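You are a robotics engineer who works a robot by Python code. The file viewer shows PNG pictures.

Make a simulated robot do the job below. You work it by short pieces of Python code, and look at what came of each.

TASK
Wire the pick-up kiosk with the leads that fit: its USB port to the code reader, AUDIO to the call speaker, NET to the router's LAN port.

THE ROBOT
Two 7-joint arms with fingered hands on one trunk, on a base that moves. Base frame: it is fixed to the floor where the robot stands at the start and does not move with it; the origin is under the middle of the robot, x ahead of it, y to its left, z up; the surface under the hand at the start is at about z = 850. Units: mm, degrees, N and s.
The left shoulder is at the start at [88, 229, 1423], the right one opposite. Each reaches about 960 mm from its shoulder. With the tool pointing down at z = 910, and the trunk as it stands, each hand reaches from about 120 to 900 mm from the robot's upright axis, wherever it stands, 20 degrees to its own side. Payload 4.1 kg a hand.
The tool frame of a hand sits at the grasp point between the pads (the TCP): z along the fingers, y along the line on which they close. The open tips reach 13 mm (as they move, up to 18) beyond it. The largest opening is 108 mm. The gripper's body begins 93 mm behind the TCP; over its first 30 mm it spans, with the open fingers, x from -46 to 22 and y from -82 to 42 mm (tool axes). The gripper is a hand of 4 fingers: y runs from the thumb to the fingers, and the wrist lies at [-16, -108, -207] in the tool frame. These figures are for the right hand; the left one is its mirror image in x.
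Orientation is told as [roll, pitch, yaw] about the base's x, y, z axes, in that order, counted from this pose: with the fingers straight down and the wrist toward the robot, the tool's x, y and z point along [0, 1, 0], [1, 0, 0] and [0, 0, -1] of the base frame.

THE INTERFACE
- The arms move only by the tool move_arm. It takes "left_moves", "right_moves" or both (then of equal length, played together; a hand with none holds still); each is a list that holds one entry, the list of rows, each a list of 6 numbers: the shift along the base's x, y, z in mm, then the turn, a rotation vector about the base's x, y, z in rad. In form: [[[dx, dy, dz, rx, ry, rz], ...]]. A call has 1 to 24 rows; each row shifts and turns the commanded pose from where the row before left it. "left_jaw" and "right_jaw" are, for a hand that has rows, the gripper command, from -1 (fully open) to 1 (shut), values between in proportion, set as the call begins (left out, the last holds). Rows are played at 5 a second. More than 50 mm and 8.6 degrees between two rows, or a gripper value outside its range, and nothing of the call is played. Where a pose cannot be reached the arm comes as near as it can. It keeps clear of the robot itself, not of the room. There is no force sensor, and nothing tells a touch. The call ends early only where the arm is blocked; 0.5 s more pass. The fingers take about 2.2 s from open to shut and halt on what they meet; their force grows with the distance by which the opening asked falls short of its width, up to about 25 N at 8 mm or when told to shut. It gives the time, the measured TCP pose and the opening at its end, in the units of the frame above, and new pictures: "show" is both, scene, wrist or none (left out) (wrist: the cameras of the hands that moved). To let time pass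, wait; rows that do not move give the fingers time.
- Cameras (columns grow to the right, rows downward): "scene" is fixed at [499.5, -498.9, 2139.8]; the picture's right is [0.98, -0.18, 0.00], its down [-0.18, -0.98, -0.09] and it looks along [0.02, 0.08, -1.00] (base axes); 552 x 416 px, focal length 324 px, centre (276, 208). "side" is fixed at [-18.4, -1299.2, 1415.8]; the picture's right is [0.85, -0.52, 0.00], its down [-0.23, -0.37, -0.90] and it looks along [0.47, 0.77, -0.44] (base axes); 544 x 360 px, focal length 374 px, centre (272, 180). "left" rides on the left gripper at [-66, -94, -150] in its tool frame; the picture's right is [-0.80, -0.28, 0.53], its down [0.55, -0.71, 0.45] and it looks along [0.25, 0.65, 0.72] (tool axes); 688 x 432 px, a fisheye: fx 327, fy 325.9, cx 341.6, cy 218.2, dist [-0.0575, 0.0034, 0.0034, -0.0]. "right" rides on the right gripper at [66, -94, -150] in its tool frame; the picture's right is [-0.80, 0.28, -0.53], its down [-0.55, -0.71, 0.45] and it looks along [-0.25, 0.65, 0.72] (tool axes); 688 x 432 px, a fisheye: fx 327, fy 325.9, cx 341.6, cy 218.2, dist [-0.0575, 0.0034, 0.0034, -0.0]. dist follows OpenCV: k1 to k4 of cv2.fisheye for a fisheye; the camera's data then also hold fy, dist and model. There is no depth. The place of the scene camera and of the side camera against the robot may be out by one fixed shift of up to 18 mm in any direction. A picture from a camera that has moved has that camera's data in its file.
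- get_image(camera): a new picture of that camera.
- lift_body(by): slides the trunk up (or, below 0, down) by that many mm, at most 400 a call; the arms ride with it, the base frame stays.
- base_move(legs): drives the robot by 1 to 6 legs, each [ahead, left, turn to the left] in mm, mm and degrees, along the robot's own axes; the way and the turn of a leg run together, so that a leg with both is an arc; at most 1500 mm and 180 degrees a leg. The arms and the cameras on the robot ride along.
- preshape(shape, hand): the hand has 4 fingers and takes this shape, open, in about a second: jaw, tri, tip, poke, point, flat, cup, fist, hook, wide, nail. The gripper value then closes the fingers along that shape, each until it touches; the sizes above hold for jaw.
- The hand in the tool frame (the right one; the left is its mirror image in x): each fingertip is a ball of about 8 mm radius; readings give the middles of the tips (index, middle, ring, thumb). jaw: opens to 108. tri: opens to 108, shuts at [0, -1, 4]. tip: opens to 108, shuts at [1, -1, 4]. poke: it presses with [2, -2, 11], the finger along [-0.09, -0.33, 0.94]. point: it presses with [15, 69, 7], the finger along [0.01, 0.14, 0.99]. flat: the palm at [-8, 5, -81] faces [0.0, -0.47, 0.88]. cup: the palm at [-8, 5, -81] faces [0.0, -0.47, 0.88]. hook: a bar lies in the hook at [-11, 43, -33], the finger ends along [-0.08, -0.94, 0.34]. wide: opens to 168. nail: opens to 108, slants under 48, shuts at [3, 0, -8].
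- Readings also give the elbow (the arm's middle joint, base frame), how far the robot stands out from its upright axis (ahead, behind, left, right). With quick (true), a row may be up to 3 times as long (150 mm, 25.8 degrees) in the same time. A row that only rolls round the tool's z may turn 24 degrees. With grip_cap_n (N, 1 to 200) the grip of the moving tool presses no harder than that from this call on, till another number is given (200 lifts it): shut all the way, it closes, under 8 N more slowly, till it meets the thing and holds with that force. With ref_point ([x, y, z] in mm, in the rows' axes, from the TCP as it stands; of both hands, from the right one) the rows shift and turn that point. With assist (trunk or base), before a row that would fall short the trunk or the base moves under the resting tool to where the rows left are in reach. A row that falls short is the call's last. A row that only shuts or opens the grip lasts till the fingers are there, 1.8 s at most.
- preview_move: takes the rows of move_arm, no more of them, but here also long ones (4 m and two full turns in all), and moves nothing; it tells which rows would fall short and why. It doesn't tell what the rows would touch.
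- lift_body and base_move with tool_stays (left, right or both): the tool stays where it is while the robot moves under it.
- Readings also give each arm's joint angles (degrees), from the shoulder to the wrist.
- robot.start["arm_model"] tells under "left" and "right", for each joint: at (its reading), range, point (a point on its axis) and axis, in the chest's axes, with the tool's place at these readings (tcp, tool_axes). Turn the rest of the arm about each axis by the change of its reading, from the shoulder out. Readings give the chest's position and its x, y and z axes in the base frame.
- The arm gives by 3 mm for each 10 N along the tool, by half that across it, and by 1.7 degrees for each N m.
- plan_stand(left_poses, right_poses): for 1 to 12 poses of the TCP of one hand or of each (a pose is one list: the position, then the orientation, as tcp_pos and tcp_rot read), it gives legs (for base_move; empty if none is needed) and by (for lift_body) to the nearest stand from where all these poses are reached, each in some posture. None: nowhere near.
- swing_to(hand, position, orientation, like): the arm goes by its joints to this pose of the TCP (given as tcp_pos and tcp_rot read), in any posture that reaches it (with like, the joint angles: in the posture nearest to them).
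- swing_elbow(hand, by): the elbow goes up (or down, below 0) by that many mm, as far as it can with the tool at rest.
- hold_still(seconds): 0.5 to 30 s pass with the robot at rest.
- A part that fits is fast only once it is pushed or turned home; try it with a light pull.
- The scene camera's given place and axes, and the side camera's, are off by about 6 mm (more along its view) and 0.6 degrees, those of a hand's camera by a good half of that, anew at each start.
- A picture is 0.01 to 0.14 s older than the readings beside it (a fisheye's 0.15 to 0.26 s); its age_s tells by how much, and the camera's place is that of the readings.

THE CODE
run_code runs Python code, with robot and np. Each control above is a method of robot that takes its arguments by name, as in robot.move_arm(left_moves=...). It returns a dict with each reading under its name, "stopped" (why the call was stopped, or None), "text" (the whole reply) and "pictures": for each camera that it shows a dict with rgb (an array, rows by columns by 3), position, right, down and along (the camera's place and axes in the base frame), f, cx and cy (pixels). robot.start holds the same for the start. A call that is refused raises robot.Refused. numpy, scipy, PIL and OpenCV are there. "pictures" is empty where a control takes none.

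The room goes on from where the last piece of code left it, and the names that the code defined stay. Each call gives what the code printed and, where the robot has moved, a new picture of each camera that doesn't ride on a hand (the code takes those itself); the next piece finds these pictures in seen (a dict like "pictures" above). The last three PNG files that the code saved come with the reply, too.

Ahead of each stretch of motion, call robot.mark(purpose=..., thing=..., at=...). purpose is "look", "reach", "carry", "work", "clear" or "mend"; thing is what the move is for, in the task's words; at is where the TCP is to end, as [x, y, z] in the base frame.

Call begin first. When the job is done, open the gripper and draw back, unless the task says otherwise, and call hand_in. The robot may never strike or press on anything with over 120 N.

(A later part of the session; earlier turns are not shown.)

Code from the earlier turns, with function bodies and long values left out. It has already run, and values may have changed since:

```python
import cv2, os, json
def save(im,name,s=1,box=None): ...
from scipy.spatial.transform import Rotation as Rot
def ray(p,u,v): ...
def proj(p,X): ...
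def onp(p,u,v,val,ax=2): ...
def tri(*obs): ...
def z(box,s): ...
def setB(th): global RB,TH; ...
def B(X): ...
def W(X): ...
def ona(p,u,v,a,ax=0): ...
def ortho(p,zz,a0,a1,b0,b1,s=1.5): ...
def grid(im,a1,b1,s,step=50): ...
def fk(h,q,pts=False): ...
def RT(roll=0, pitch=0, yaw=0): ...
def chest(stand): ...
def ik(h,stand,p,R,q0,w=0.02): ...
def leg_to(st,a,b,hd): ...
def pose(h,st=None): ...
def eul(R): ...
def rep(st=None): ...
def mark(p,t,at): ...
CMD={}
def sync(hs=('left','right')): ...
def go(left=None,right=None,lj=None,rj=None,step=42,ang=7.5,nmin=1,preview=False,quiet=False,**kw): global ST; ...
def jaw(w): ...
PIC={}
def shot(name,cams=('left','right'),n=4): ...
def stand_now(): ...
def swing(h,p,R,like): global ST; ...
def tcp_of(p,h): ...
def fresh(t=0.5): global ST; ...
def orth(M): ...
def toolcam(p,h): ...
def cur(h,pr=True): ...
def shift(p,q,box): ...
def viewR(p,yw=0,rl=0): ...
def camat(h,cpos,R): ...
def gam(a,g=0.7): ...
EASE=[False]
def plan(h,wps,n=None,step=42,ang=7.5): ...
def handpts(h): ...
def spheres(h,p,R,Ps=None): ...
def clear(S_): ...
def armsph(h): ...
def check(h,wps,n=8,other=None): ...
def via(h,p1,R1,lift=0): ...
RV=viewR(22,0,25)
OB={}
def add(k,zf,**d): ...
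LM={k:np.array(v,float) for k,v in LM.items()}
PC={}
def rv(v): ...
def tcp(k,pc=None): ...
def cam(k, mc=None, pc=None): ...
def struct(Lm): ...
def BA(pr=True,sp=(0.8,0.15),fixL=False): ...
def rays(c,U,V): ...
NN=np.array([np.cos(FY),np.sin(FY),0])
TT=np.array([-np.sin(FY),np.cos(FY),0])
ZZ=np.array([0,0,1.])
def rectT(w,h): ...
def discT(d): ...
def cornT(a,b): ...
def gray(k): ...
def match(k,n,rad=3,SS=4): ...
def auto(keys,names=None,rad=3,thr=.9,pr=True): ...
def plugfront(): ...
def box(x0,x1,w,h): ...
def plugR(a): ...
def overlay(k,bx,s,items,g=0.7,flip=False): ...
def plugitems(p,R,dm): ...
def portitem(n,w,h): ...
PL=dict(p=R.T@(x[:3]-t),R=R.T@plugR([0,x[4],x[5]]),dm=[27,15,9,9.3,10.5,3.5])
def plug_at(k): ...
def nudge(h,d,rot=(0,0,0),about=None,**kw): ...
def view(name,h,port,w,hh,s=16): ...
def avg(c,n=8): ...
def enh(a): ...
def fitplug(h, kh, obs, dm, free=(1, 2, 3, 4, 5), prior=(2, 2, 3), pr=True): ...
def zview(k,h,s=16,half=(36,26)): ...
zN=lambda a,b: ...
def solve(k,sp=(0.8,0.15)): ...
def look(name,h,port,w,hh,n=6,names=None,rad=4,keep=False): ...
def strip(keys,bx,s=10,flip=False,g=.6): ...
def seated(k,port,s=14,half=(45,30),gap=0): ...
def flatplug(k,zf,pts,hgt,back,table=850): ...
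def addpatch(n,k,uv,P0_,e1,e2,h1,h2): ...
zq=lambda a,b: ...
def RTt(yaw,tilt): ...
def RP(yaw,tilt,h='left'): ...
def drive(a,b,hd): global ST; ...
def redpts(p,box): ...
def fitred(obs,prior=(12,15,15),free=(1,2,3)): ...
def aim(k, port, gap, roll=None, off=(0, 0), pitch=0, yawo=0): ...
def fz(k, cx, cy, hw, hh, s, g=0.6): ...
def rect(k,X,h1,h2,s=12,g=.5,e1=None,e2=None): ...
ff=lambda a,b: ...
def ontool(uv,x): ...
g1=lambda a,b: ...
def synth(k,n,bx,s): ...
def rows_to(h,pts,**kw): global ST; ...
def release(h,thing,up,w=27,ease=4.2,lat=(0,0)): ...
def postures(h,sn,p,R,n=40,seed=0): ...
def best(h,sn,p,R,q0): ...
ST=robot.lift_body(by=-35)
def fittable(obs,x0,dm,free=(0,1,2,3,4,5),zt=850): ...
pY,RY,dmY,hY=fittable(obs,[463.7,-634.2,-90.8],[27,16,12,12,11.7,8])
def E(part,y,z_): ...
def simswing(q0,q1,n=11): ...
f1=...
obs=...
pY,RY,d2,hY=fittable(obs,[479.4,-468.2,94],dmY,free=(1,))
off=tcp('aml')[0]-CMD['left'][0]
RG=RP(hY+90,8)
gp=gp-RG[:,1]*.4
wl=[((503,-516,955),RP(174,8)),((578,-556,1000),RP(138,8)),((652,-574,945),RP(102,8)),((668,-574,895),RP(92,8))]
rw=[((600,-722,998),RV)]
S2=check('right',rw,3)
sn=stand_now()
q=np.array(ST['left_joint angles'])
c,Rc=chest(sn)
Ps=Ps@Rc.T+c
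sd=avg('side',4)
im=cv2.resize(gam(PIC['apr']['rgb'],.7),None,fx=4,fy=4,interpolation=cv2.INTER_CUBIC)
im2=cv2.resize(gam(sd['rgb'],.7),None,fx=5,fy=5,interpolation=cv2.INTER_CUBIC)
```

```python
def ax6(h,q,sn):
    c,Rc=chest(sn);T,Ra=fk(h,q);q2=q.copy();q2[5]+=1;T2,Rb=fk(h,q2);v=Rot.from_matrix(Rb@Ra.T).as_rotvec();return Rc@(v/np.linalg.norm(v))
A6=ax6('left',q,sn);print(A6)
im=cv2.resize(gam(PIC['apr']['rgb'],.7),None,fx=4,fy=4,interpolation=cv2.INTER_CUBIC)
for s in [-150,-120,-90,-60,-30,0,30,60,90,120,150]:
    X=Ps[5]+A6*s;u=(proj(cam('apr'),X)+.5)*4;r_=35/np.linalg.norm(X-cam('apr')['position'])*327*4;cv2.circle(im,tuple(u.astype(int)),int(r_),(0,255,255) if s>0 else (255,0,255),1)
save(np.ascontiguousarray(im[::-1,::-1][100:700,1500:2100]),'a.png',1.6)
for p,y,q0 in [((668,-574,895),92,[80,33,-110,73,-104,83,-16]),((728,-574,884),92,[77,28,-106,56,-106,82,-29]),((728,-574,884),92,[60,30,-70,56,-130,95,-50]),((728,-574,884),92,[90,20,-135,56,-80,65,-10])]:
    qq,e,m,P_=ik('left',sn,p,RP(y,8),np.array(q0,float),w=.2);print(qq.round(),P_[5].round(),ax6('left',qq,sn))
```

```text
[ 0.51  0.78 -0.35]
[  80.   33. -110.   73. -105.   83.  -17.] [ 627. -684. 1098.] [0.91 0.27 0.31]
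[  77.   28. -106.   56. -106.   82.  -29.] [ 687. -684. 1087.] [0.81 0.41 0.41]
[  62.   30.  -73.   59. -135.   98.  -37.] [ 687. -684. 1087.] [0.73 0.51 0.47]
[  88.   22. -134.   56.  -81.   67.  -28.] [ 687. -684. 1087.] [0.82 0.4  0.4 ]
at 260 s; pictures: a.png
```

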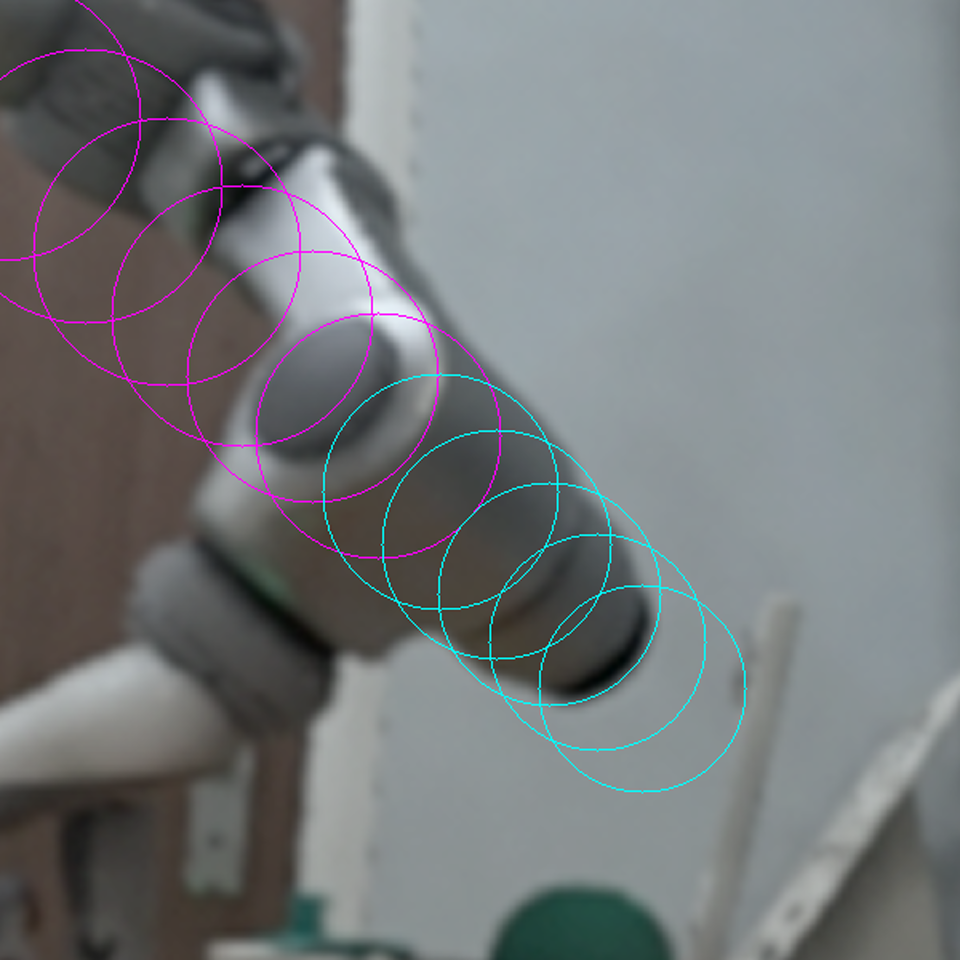

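```python
EASE[0]=True
rw=[((598,-730,998),RV)]
go(left=wl,right=rw,step=26,ang=6)
shot('aq',n=6)
auto(['aql'],['kN','s1','s2','s3','s4','wFL','wFR','wBL'],4,thr=.87);auto(['aqr'],['kN','sL','s3','s4'],4,thr=.87)
solve('aql');solve('aqr')
PL['p']=PL['p']+[-1,1,-.5]
view('aq','left','kN',13,9)
save(np.vstack([gam(PIC['aql']['rgb'],.8),gam(PIC['aqr']['rgb'],.8)[::-1,::-1]]),'c.png',1.5)
```

```text
left [ 667.91 -574.24  896.3 ] [-7.8  0.  92.3] dev [-0.09 -0.24  1.3 ] [-0.01  0.2   0.3 ] w 11.8 q [  79.8   33.2 -109.2   74.  -105.7   83.6  -16.2]
right [ 599.13 -727.85  996.8 ] [-128.5   56.9  136.5] dev [ 1.13  2.15 -1.2 ] [ 0.08  0.3  -0.02] w 0.0 q [ 34.8  30.6 -46.3  90.8 117.3 -54.4 129.3]
aql [('kN', np.float64(0.99), [-1.1, 1.5]), ('s1', np.float64(0.97), [-0.5, 3.4]), ('s2', np.float64(0.97), [-0.7, 3.4]), ('s3', np.float64(0.97), [-0.9, 3.8]), ('wFL', np.float64(0.99), [-0.3, 1.9]), ('wFR', np.float64(0.98), [0.2, 2.5])]
aqr [('kN', np.float64(0.96), [0.6, 0.8]), ('sL', np.float64(0.94), [1.0, 0.8]), ('s3', np.float64(0.9), [-1.9, -1.1])]
tip - port (n,t,z) [-42.85   1.3   16.05] plug rpy [ 1.36 -0.37 -0.49] tcp-cmd [0.72 0.88 3.32]
at 266 s; pictures: scene, side, a.png, b.png, c.png
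```

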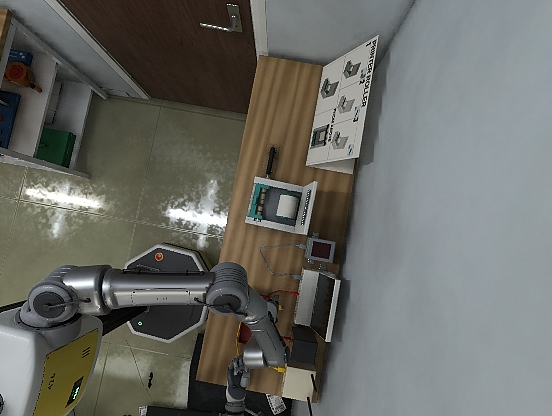

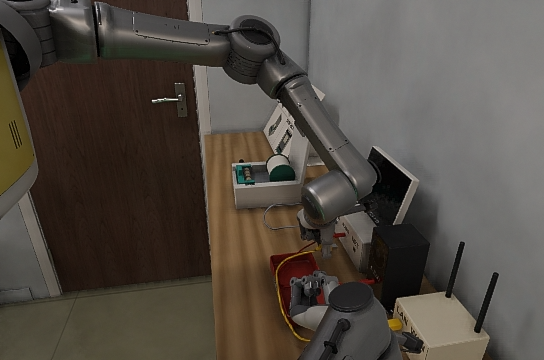

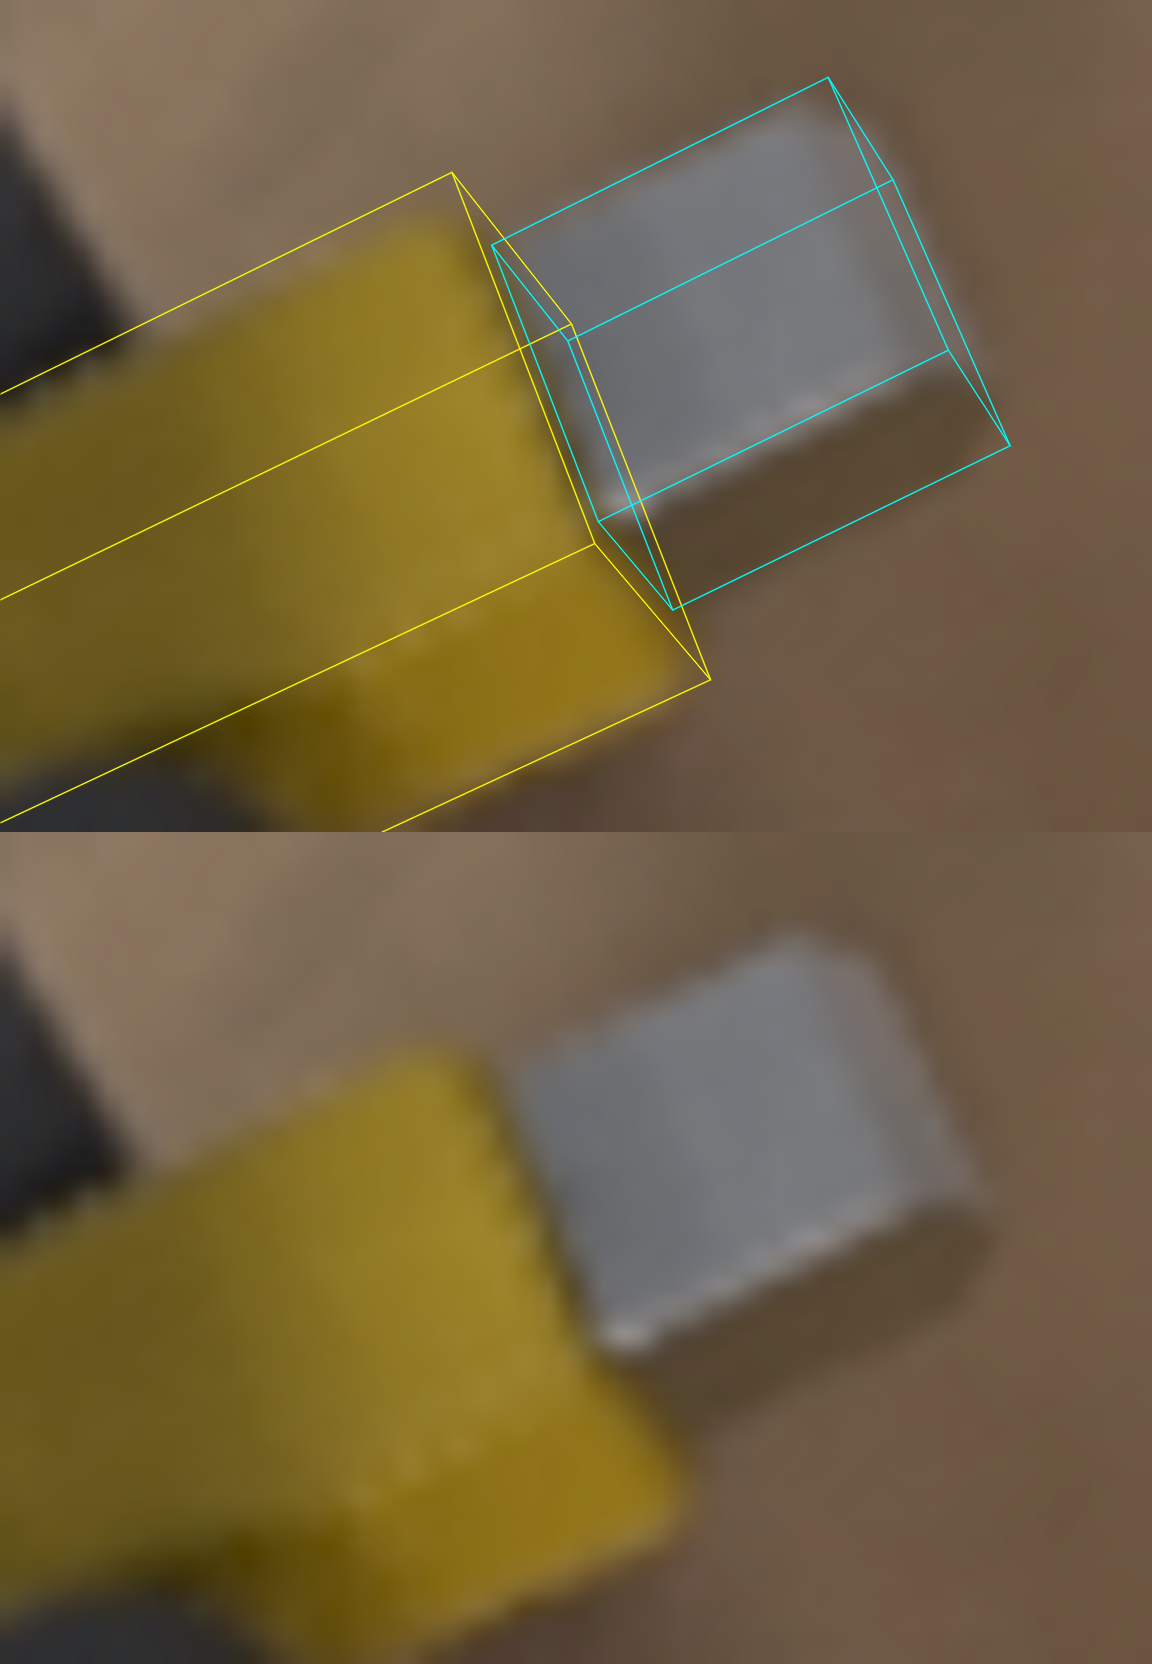

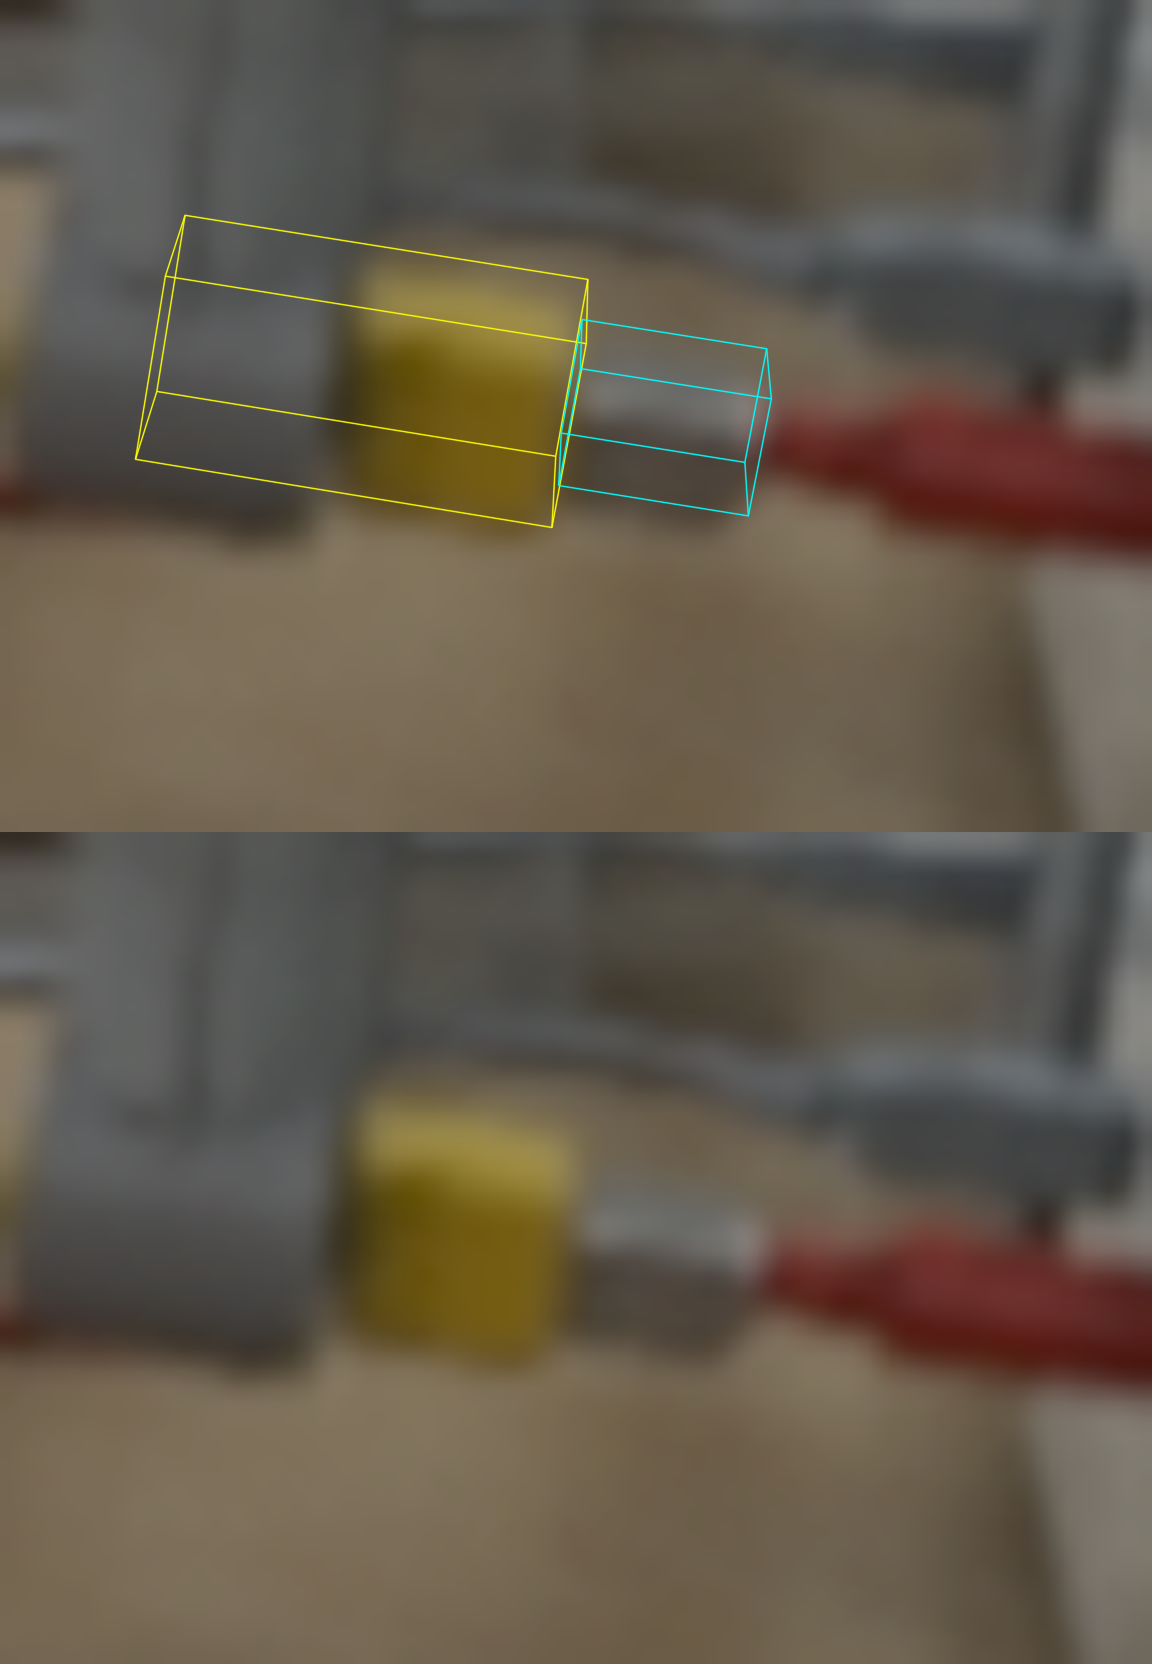

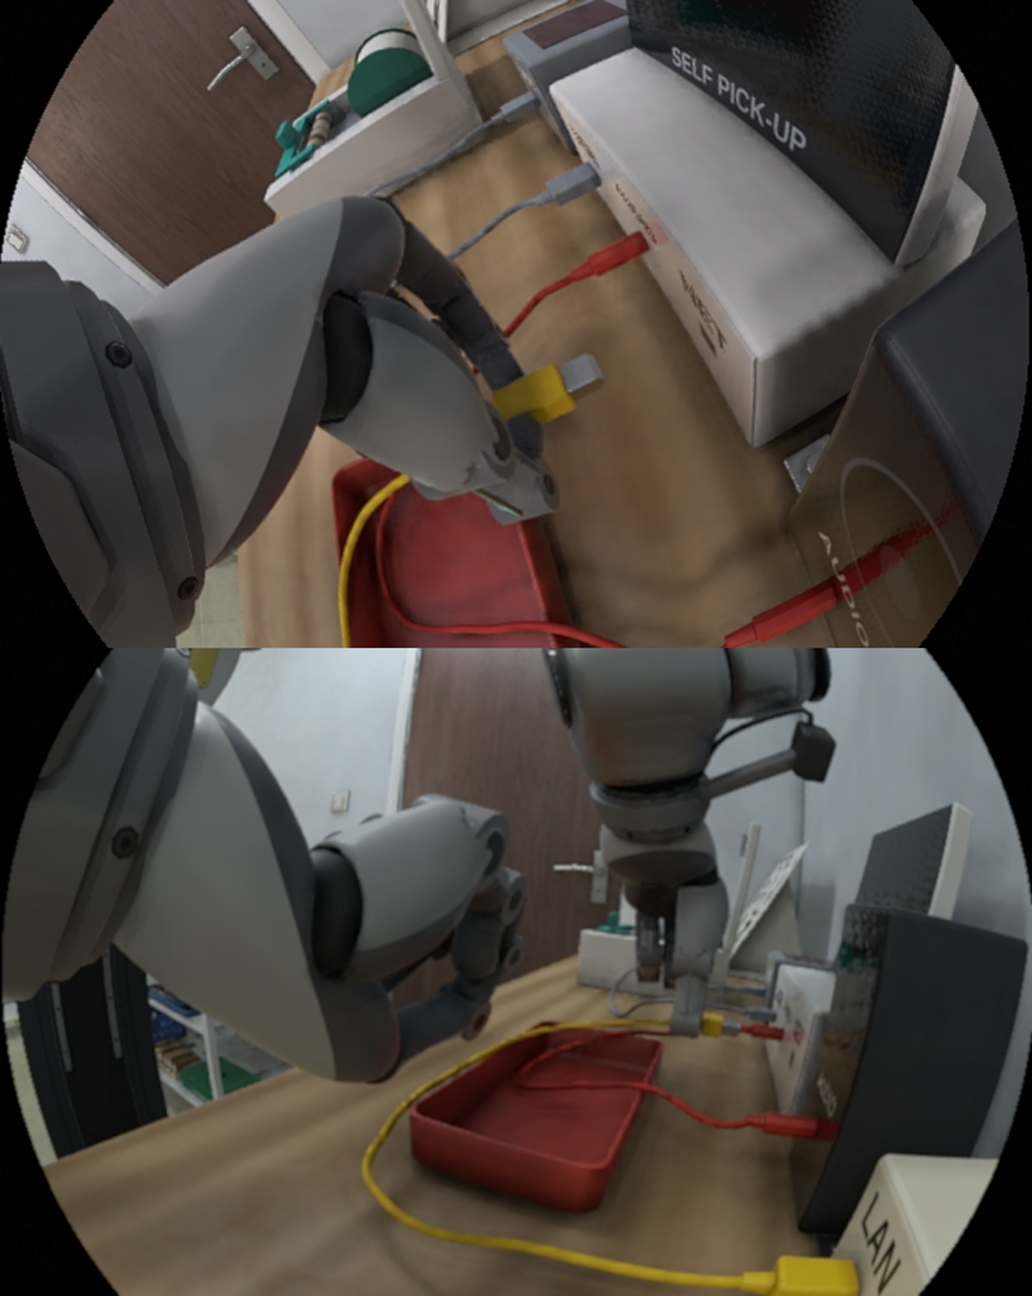

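```python
zl=zview('aql','left');zr=zview('aqr','left')
OB.pop(('aqr','s3'),None);BA(False);print(LM['kN'],PC['aql'],PC['aqr'])
obs=[('aql',zl,*E('b',1,1),[(20,1238),(200,1148),(400,1048)],.25),('aql',zl,*E('b',-1,1),[(360,1498),(480,1445),(570,1400)],.6),('aql',zl,*E('b',-1,-1),[(390,1655),(520,1603),(650,1543)],.3),
('aql',zl,('b',0,1,1),('b',0,-1,1),[(488,1090),(575,1330)],.4),('aql',zl,('b',0,-1,1),('b',0,-1,-1),[(620,1385),(670,1450)],.5),
('aql',zl,*E('t',1,1),[(540,1058),(660,998),(770,940)],.3),('aql',zl,*E('t',-1,1),[(620,1335),(760,1272),(870,1218)],.3),('aql',zl,*E('t',-1,-1),[(710,1430),(830,1375),(940,1320)],.3),('aql',zl,('t',1,-1,0),None,(998,1240),.6),
('aqr',zr,*E('b',1,1),[(380,1090),(470,1103),(560,1120)],.4),('aqr',zr,*E('b',-1,1),[(380,1165),(540,1195)],.5),('aqr',zr,*E('b',-1,-1),[(370,1345),(520,1370)],.35),('aqr',zr,('b',0,-1,1),('b',0,-1,-1),[(572,1215),(552,1340)],.5),
('aqr',zr,*E('t',-1,1),[(600,1243),(730,1262)],.5),('aqr',zr,*E('t',-1,-1),[(590,1345),(700,1360)],.5)]
fitplug('left',None,obs,[27.7,15.46,12.2,12.7,11.64,7.9],free=(1,2,3,4,5),prior=(4,20,10))
p1,R1=aim('aql','kN',4,roll=0);print(p1,eul(R1))
check('left',[(p1,R1),(p1+NN*21,R1)],2)
go(left=[(p1,R1)],step=14,ang=4)
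NM={'l':['s1','s2','s3','wFL','wFR','wBL'],'r':['kN','sL']}
look('ar','left','kN',13,9,names=NM,rad=5)
save(np.vstack([gam(PIC['arl']['rgb'],.8),gam(PIC['arr']['rgb'],.8)[::-1,::-1]]),'c.png',1.5)
```

```text
[ 747.26 -574.83  889.64] [ 0.36 -0.83  2.84 -0.09 -0.11 -0.14] [ 0.65 -0.26 -0.28 -0.08 -0.01 -0.04]
p [-23.37  -0.1   -2.9 ] ang [ 2.04  9.39 -1.07] dims [27.7  15.13 11.99 13.06 11.45  8.38] sd [0.18 0.13 0.17 0.78 1.05 0.74] res [-0.6 -0.4 -0.3 -0.2 -0.6 -0.4  1.3 -0.5 -0.9 -0.4  1.8 -0.7 -0.8 -0.2 -0.  -0.5 -2.  -0.7 -0.5 -0.2  0.7  0.7 -1.1 -1.2  0.7  1.2  1.1 -0.4 -0.5
 -0.   0.4  0.5 -0.4  2.7  2.1 -0.4 -1.   0.5  0.5 -0.1 -0.7 -0.4  0.7 -0.4  1. ]
[ 706.97 -575.8   879.8 ] [-9.46  2.24 89.94]
[ 697. -576.  881.] [  77.   32. -107.   67. -108.   81.  -22.] err 0.0 mrg 34 [(19, 'spk', 16), (27, 'tray', 9)] arms 33
[ 728. -576.  880.] [  76.   30. -105.   59. -109.   79.  -28.] err 0.0 mrg 36 [(7, 'kiosk', 5), (18, 'spk', 16)] arms 46
left [ 707.19 -574.64  880.1 ] [-9.3  2.3 90. ] dev [0.22 1.16 0.3 ] [-0.06  0.16  0.06] w 11.8 q [  78.1   31.7 -108.3   66.3 -107.4   78.5  -22.1]
arl [('s1', np.float64(0.93), [0.2, 1.2]), ('s2', np.float64(0.92), [-0.3, 0.9]), ('s3', np.float64(0.95), [-0.1, 1.3]), ('wFR', np.float64(0.97), [0.4, 0.9])]
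arr [('kN', np.float64(0.93), [0.4, 1.6]), ('sL', np.float64(0.92), [0.6, 0.4])]
tip - port (n,t,z) [-4.65 -0.17 -2.8 ] plug rpy [-0.03 -0.03 -1.02] tcp-cmd [-0.    0.92  0.36]
at 267 s; pictures: scene, side, a.png, b.png, c.png
```

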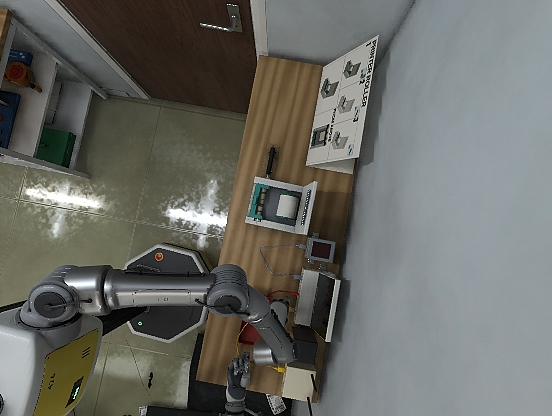

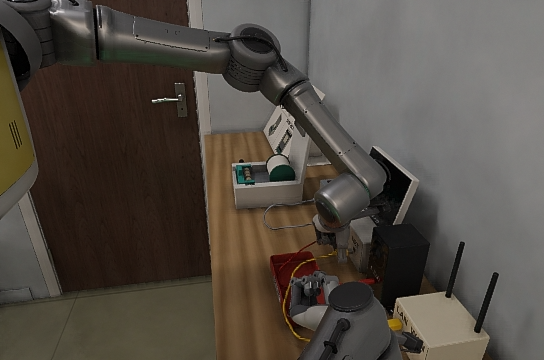

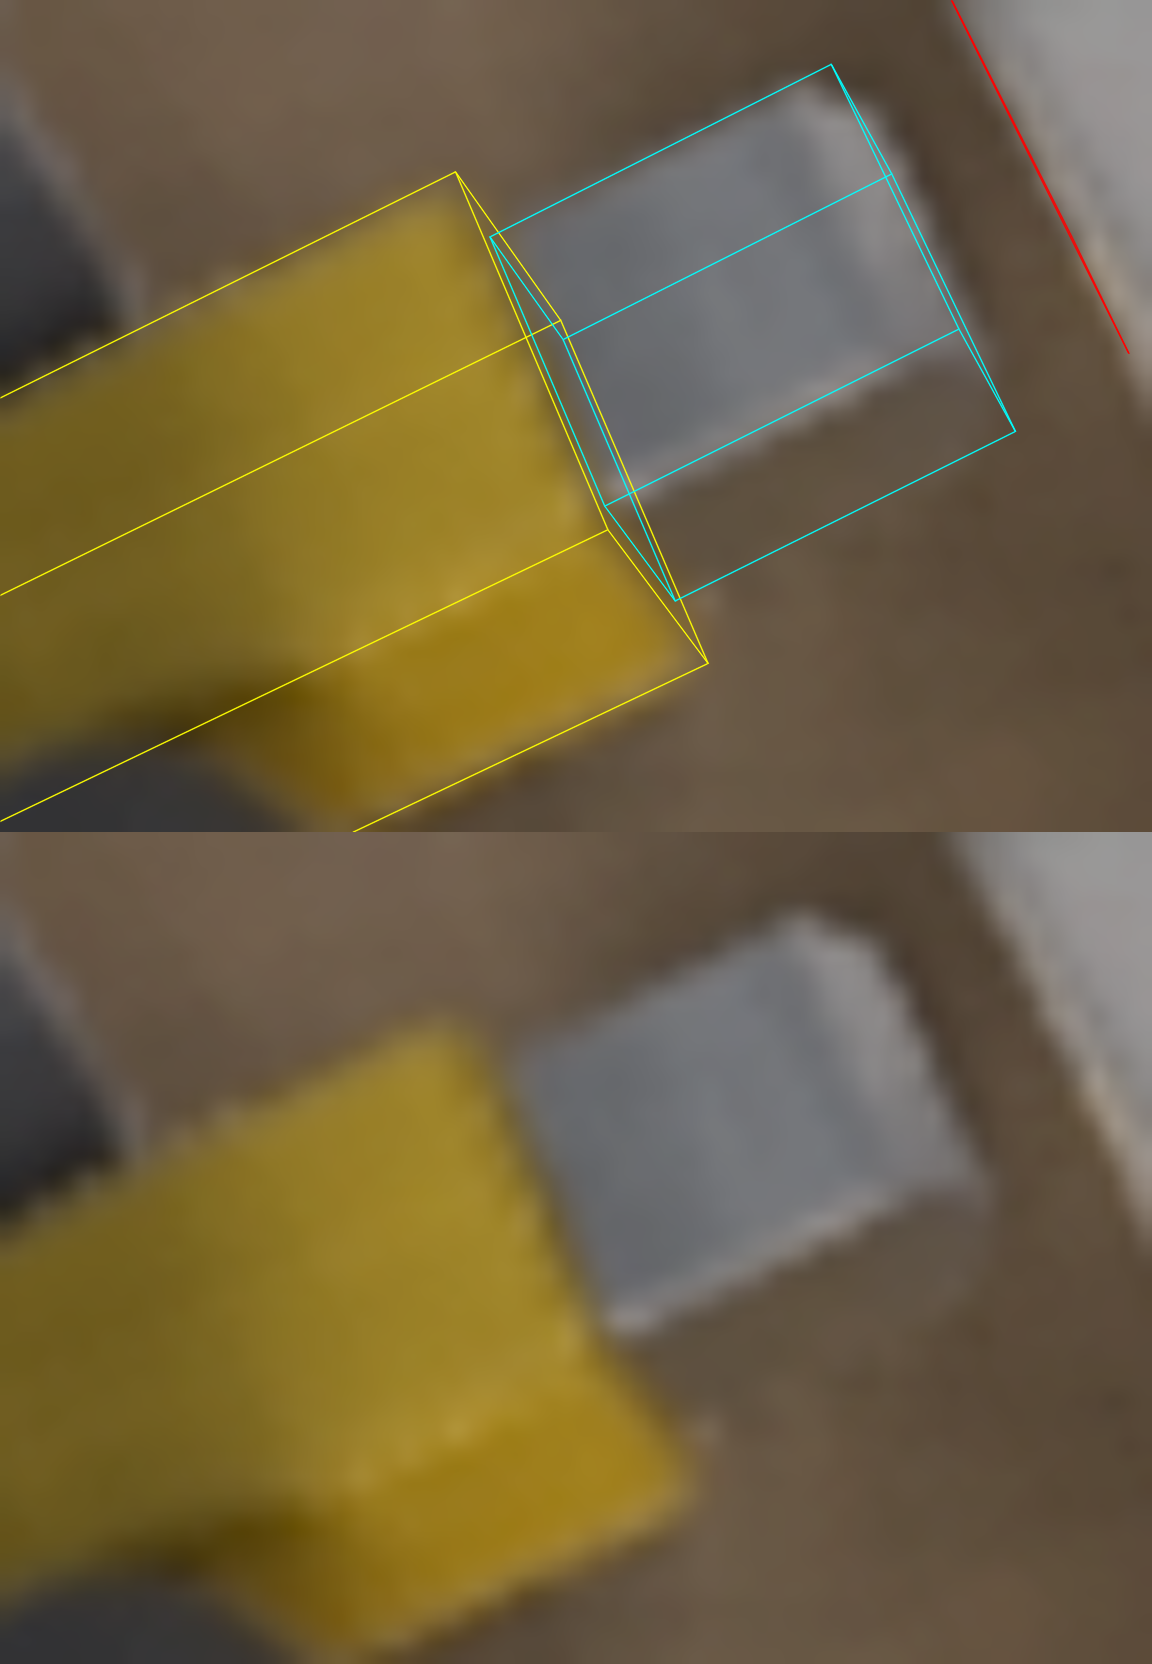

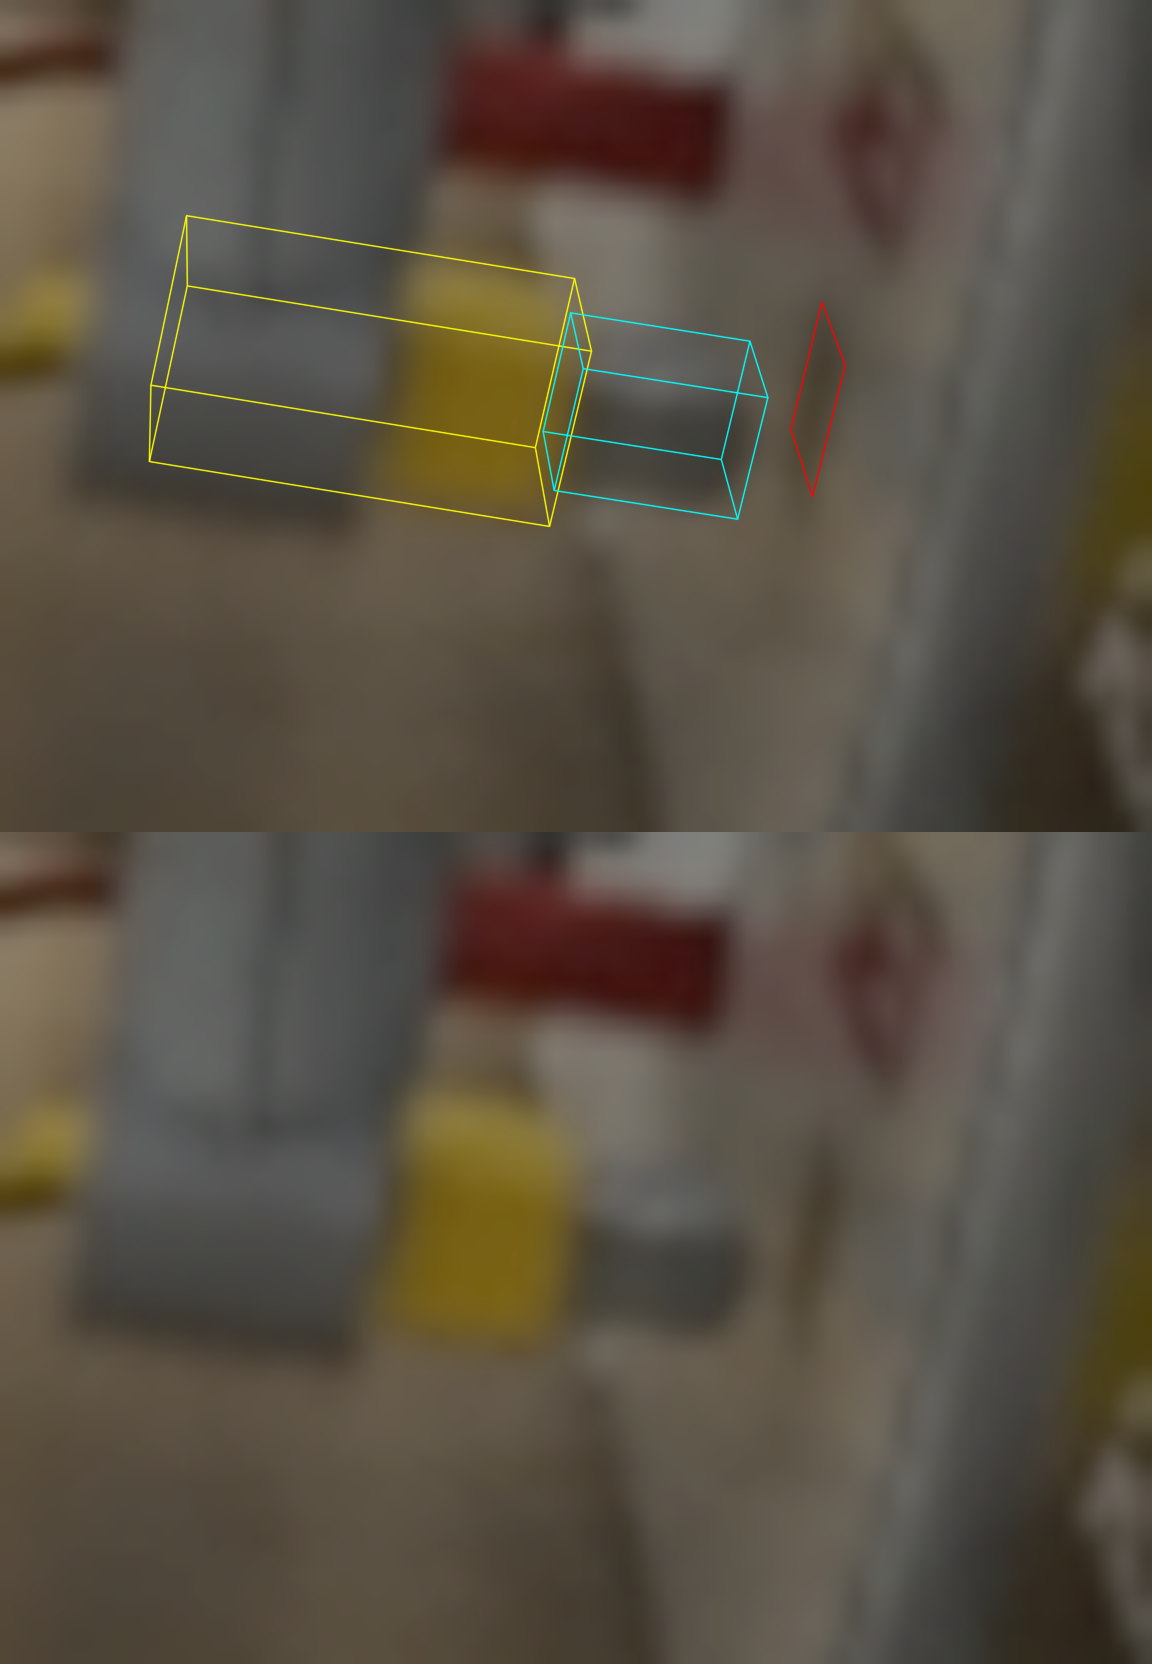

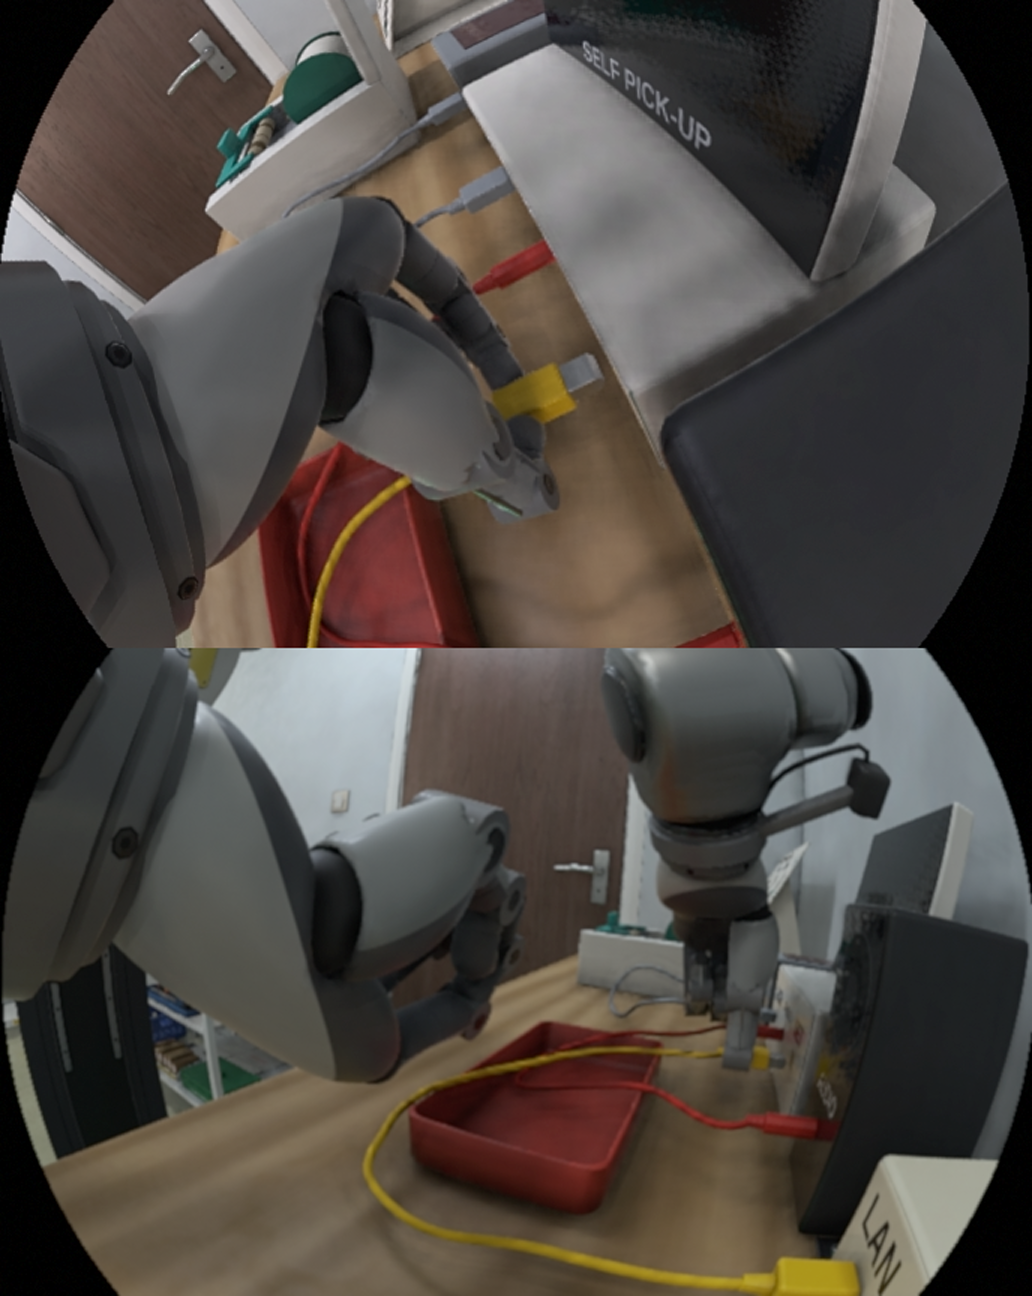

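```python
mark('work','kiosk NET port',CMD['left'][0]+NN*21)
EASE[0]=False
nudge('left',NN*3.4+TT*.15+ZZ*2.5,nmin=2)
NM['r']=['sL']
look('as','left','kN',13,9,names=NM,rad=5)
```

```text
left [ 710.08 -576.13  881.7 ] [-9.6  2.3 90. ] dev [-0.28 -0.43 -0.6 ] [-0.06 -0.14  0.07] w 11.8 q [  78.3   31.7 -108.2   65.9 -107.2   78.6  -22.6]
asl [('s1', np.float64(0.94), [-0.8, 0.7]), ('s2', np.float64(0.92), [-1.1, 0.4]), ('s3', np.float64(0.95), [-1.0, 0.6]), ('wFL', np.float64(0.95), [-0.5, 0.7]), ('wFR', np.float64(0.97), [-0.5, 0.6])]
asr [('sL', np.float64(0.93), [0.7, 0.4])]
tip - port (n,t,z) [-0.95 -1.32 -0.15] plug rpy [-0.22 -0.15 -1.07] tcp-cmd [ 0.3  -0.37  0.44]
at 268 s; pictures: scene, side, a.png, b.png
```

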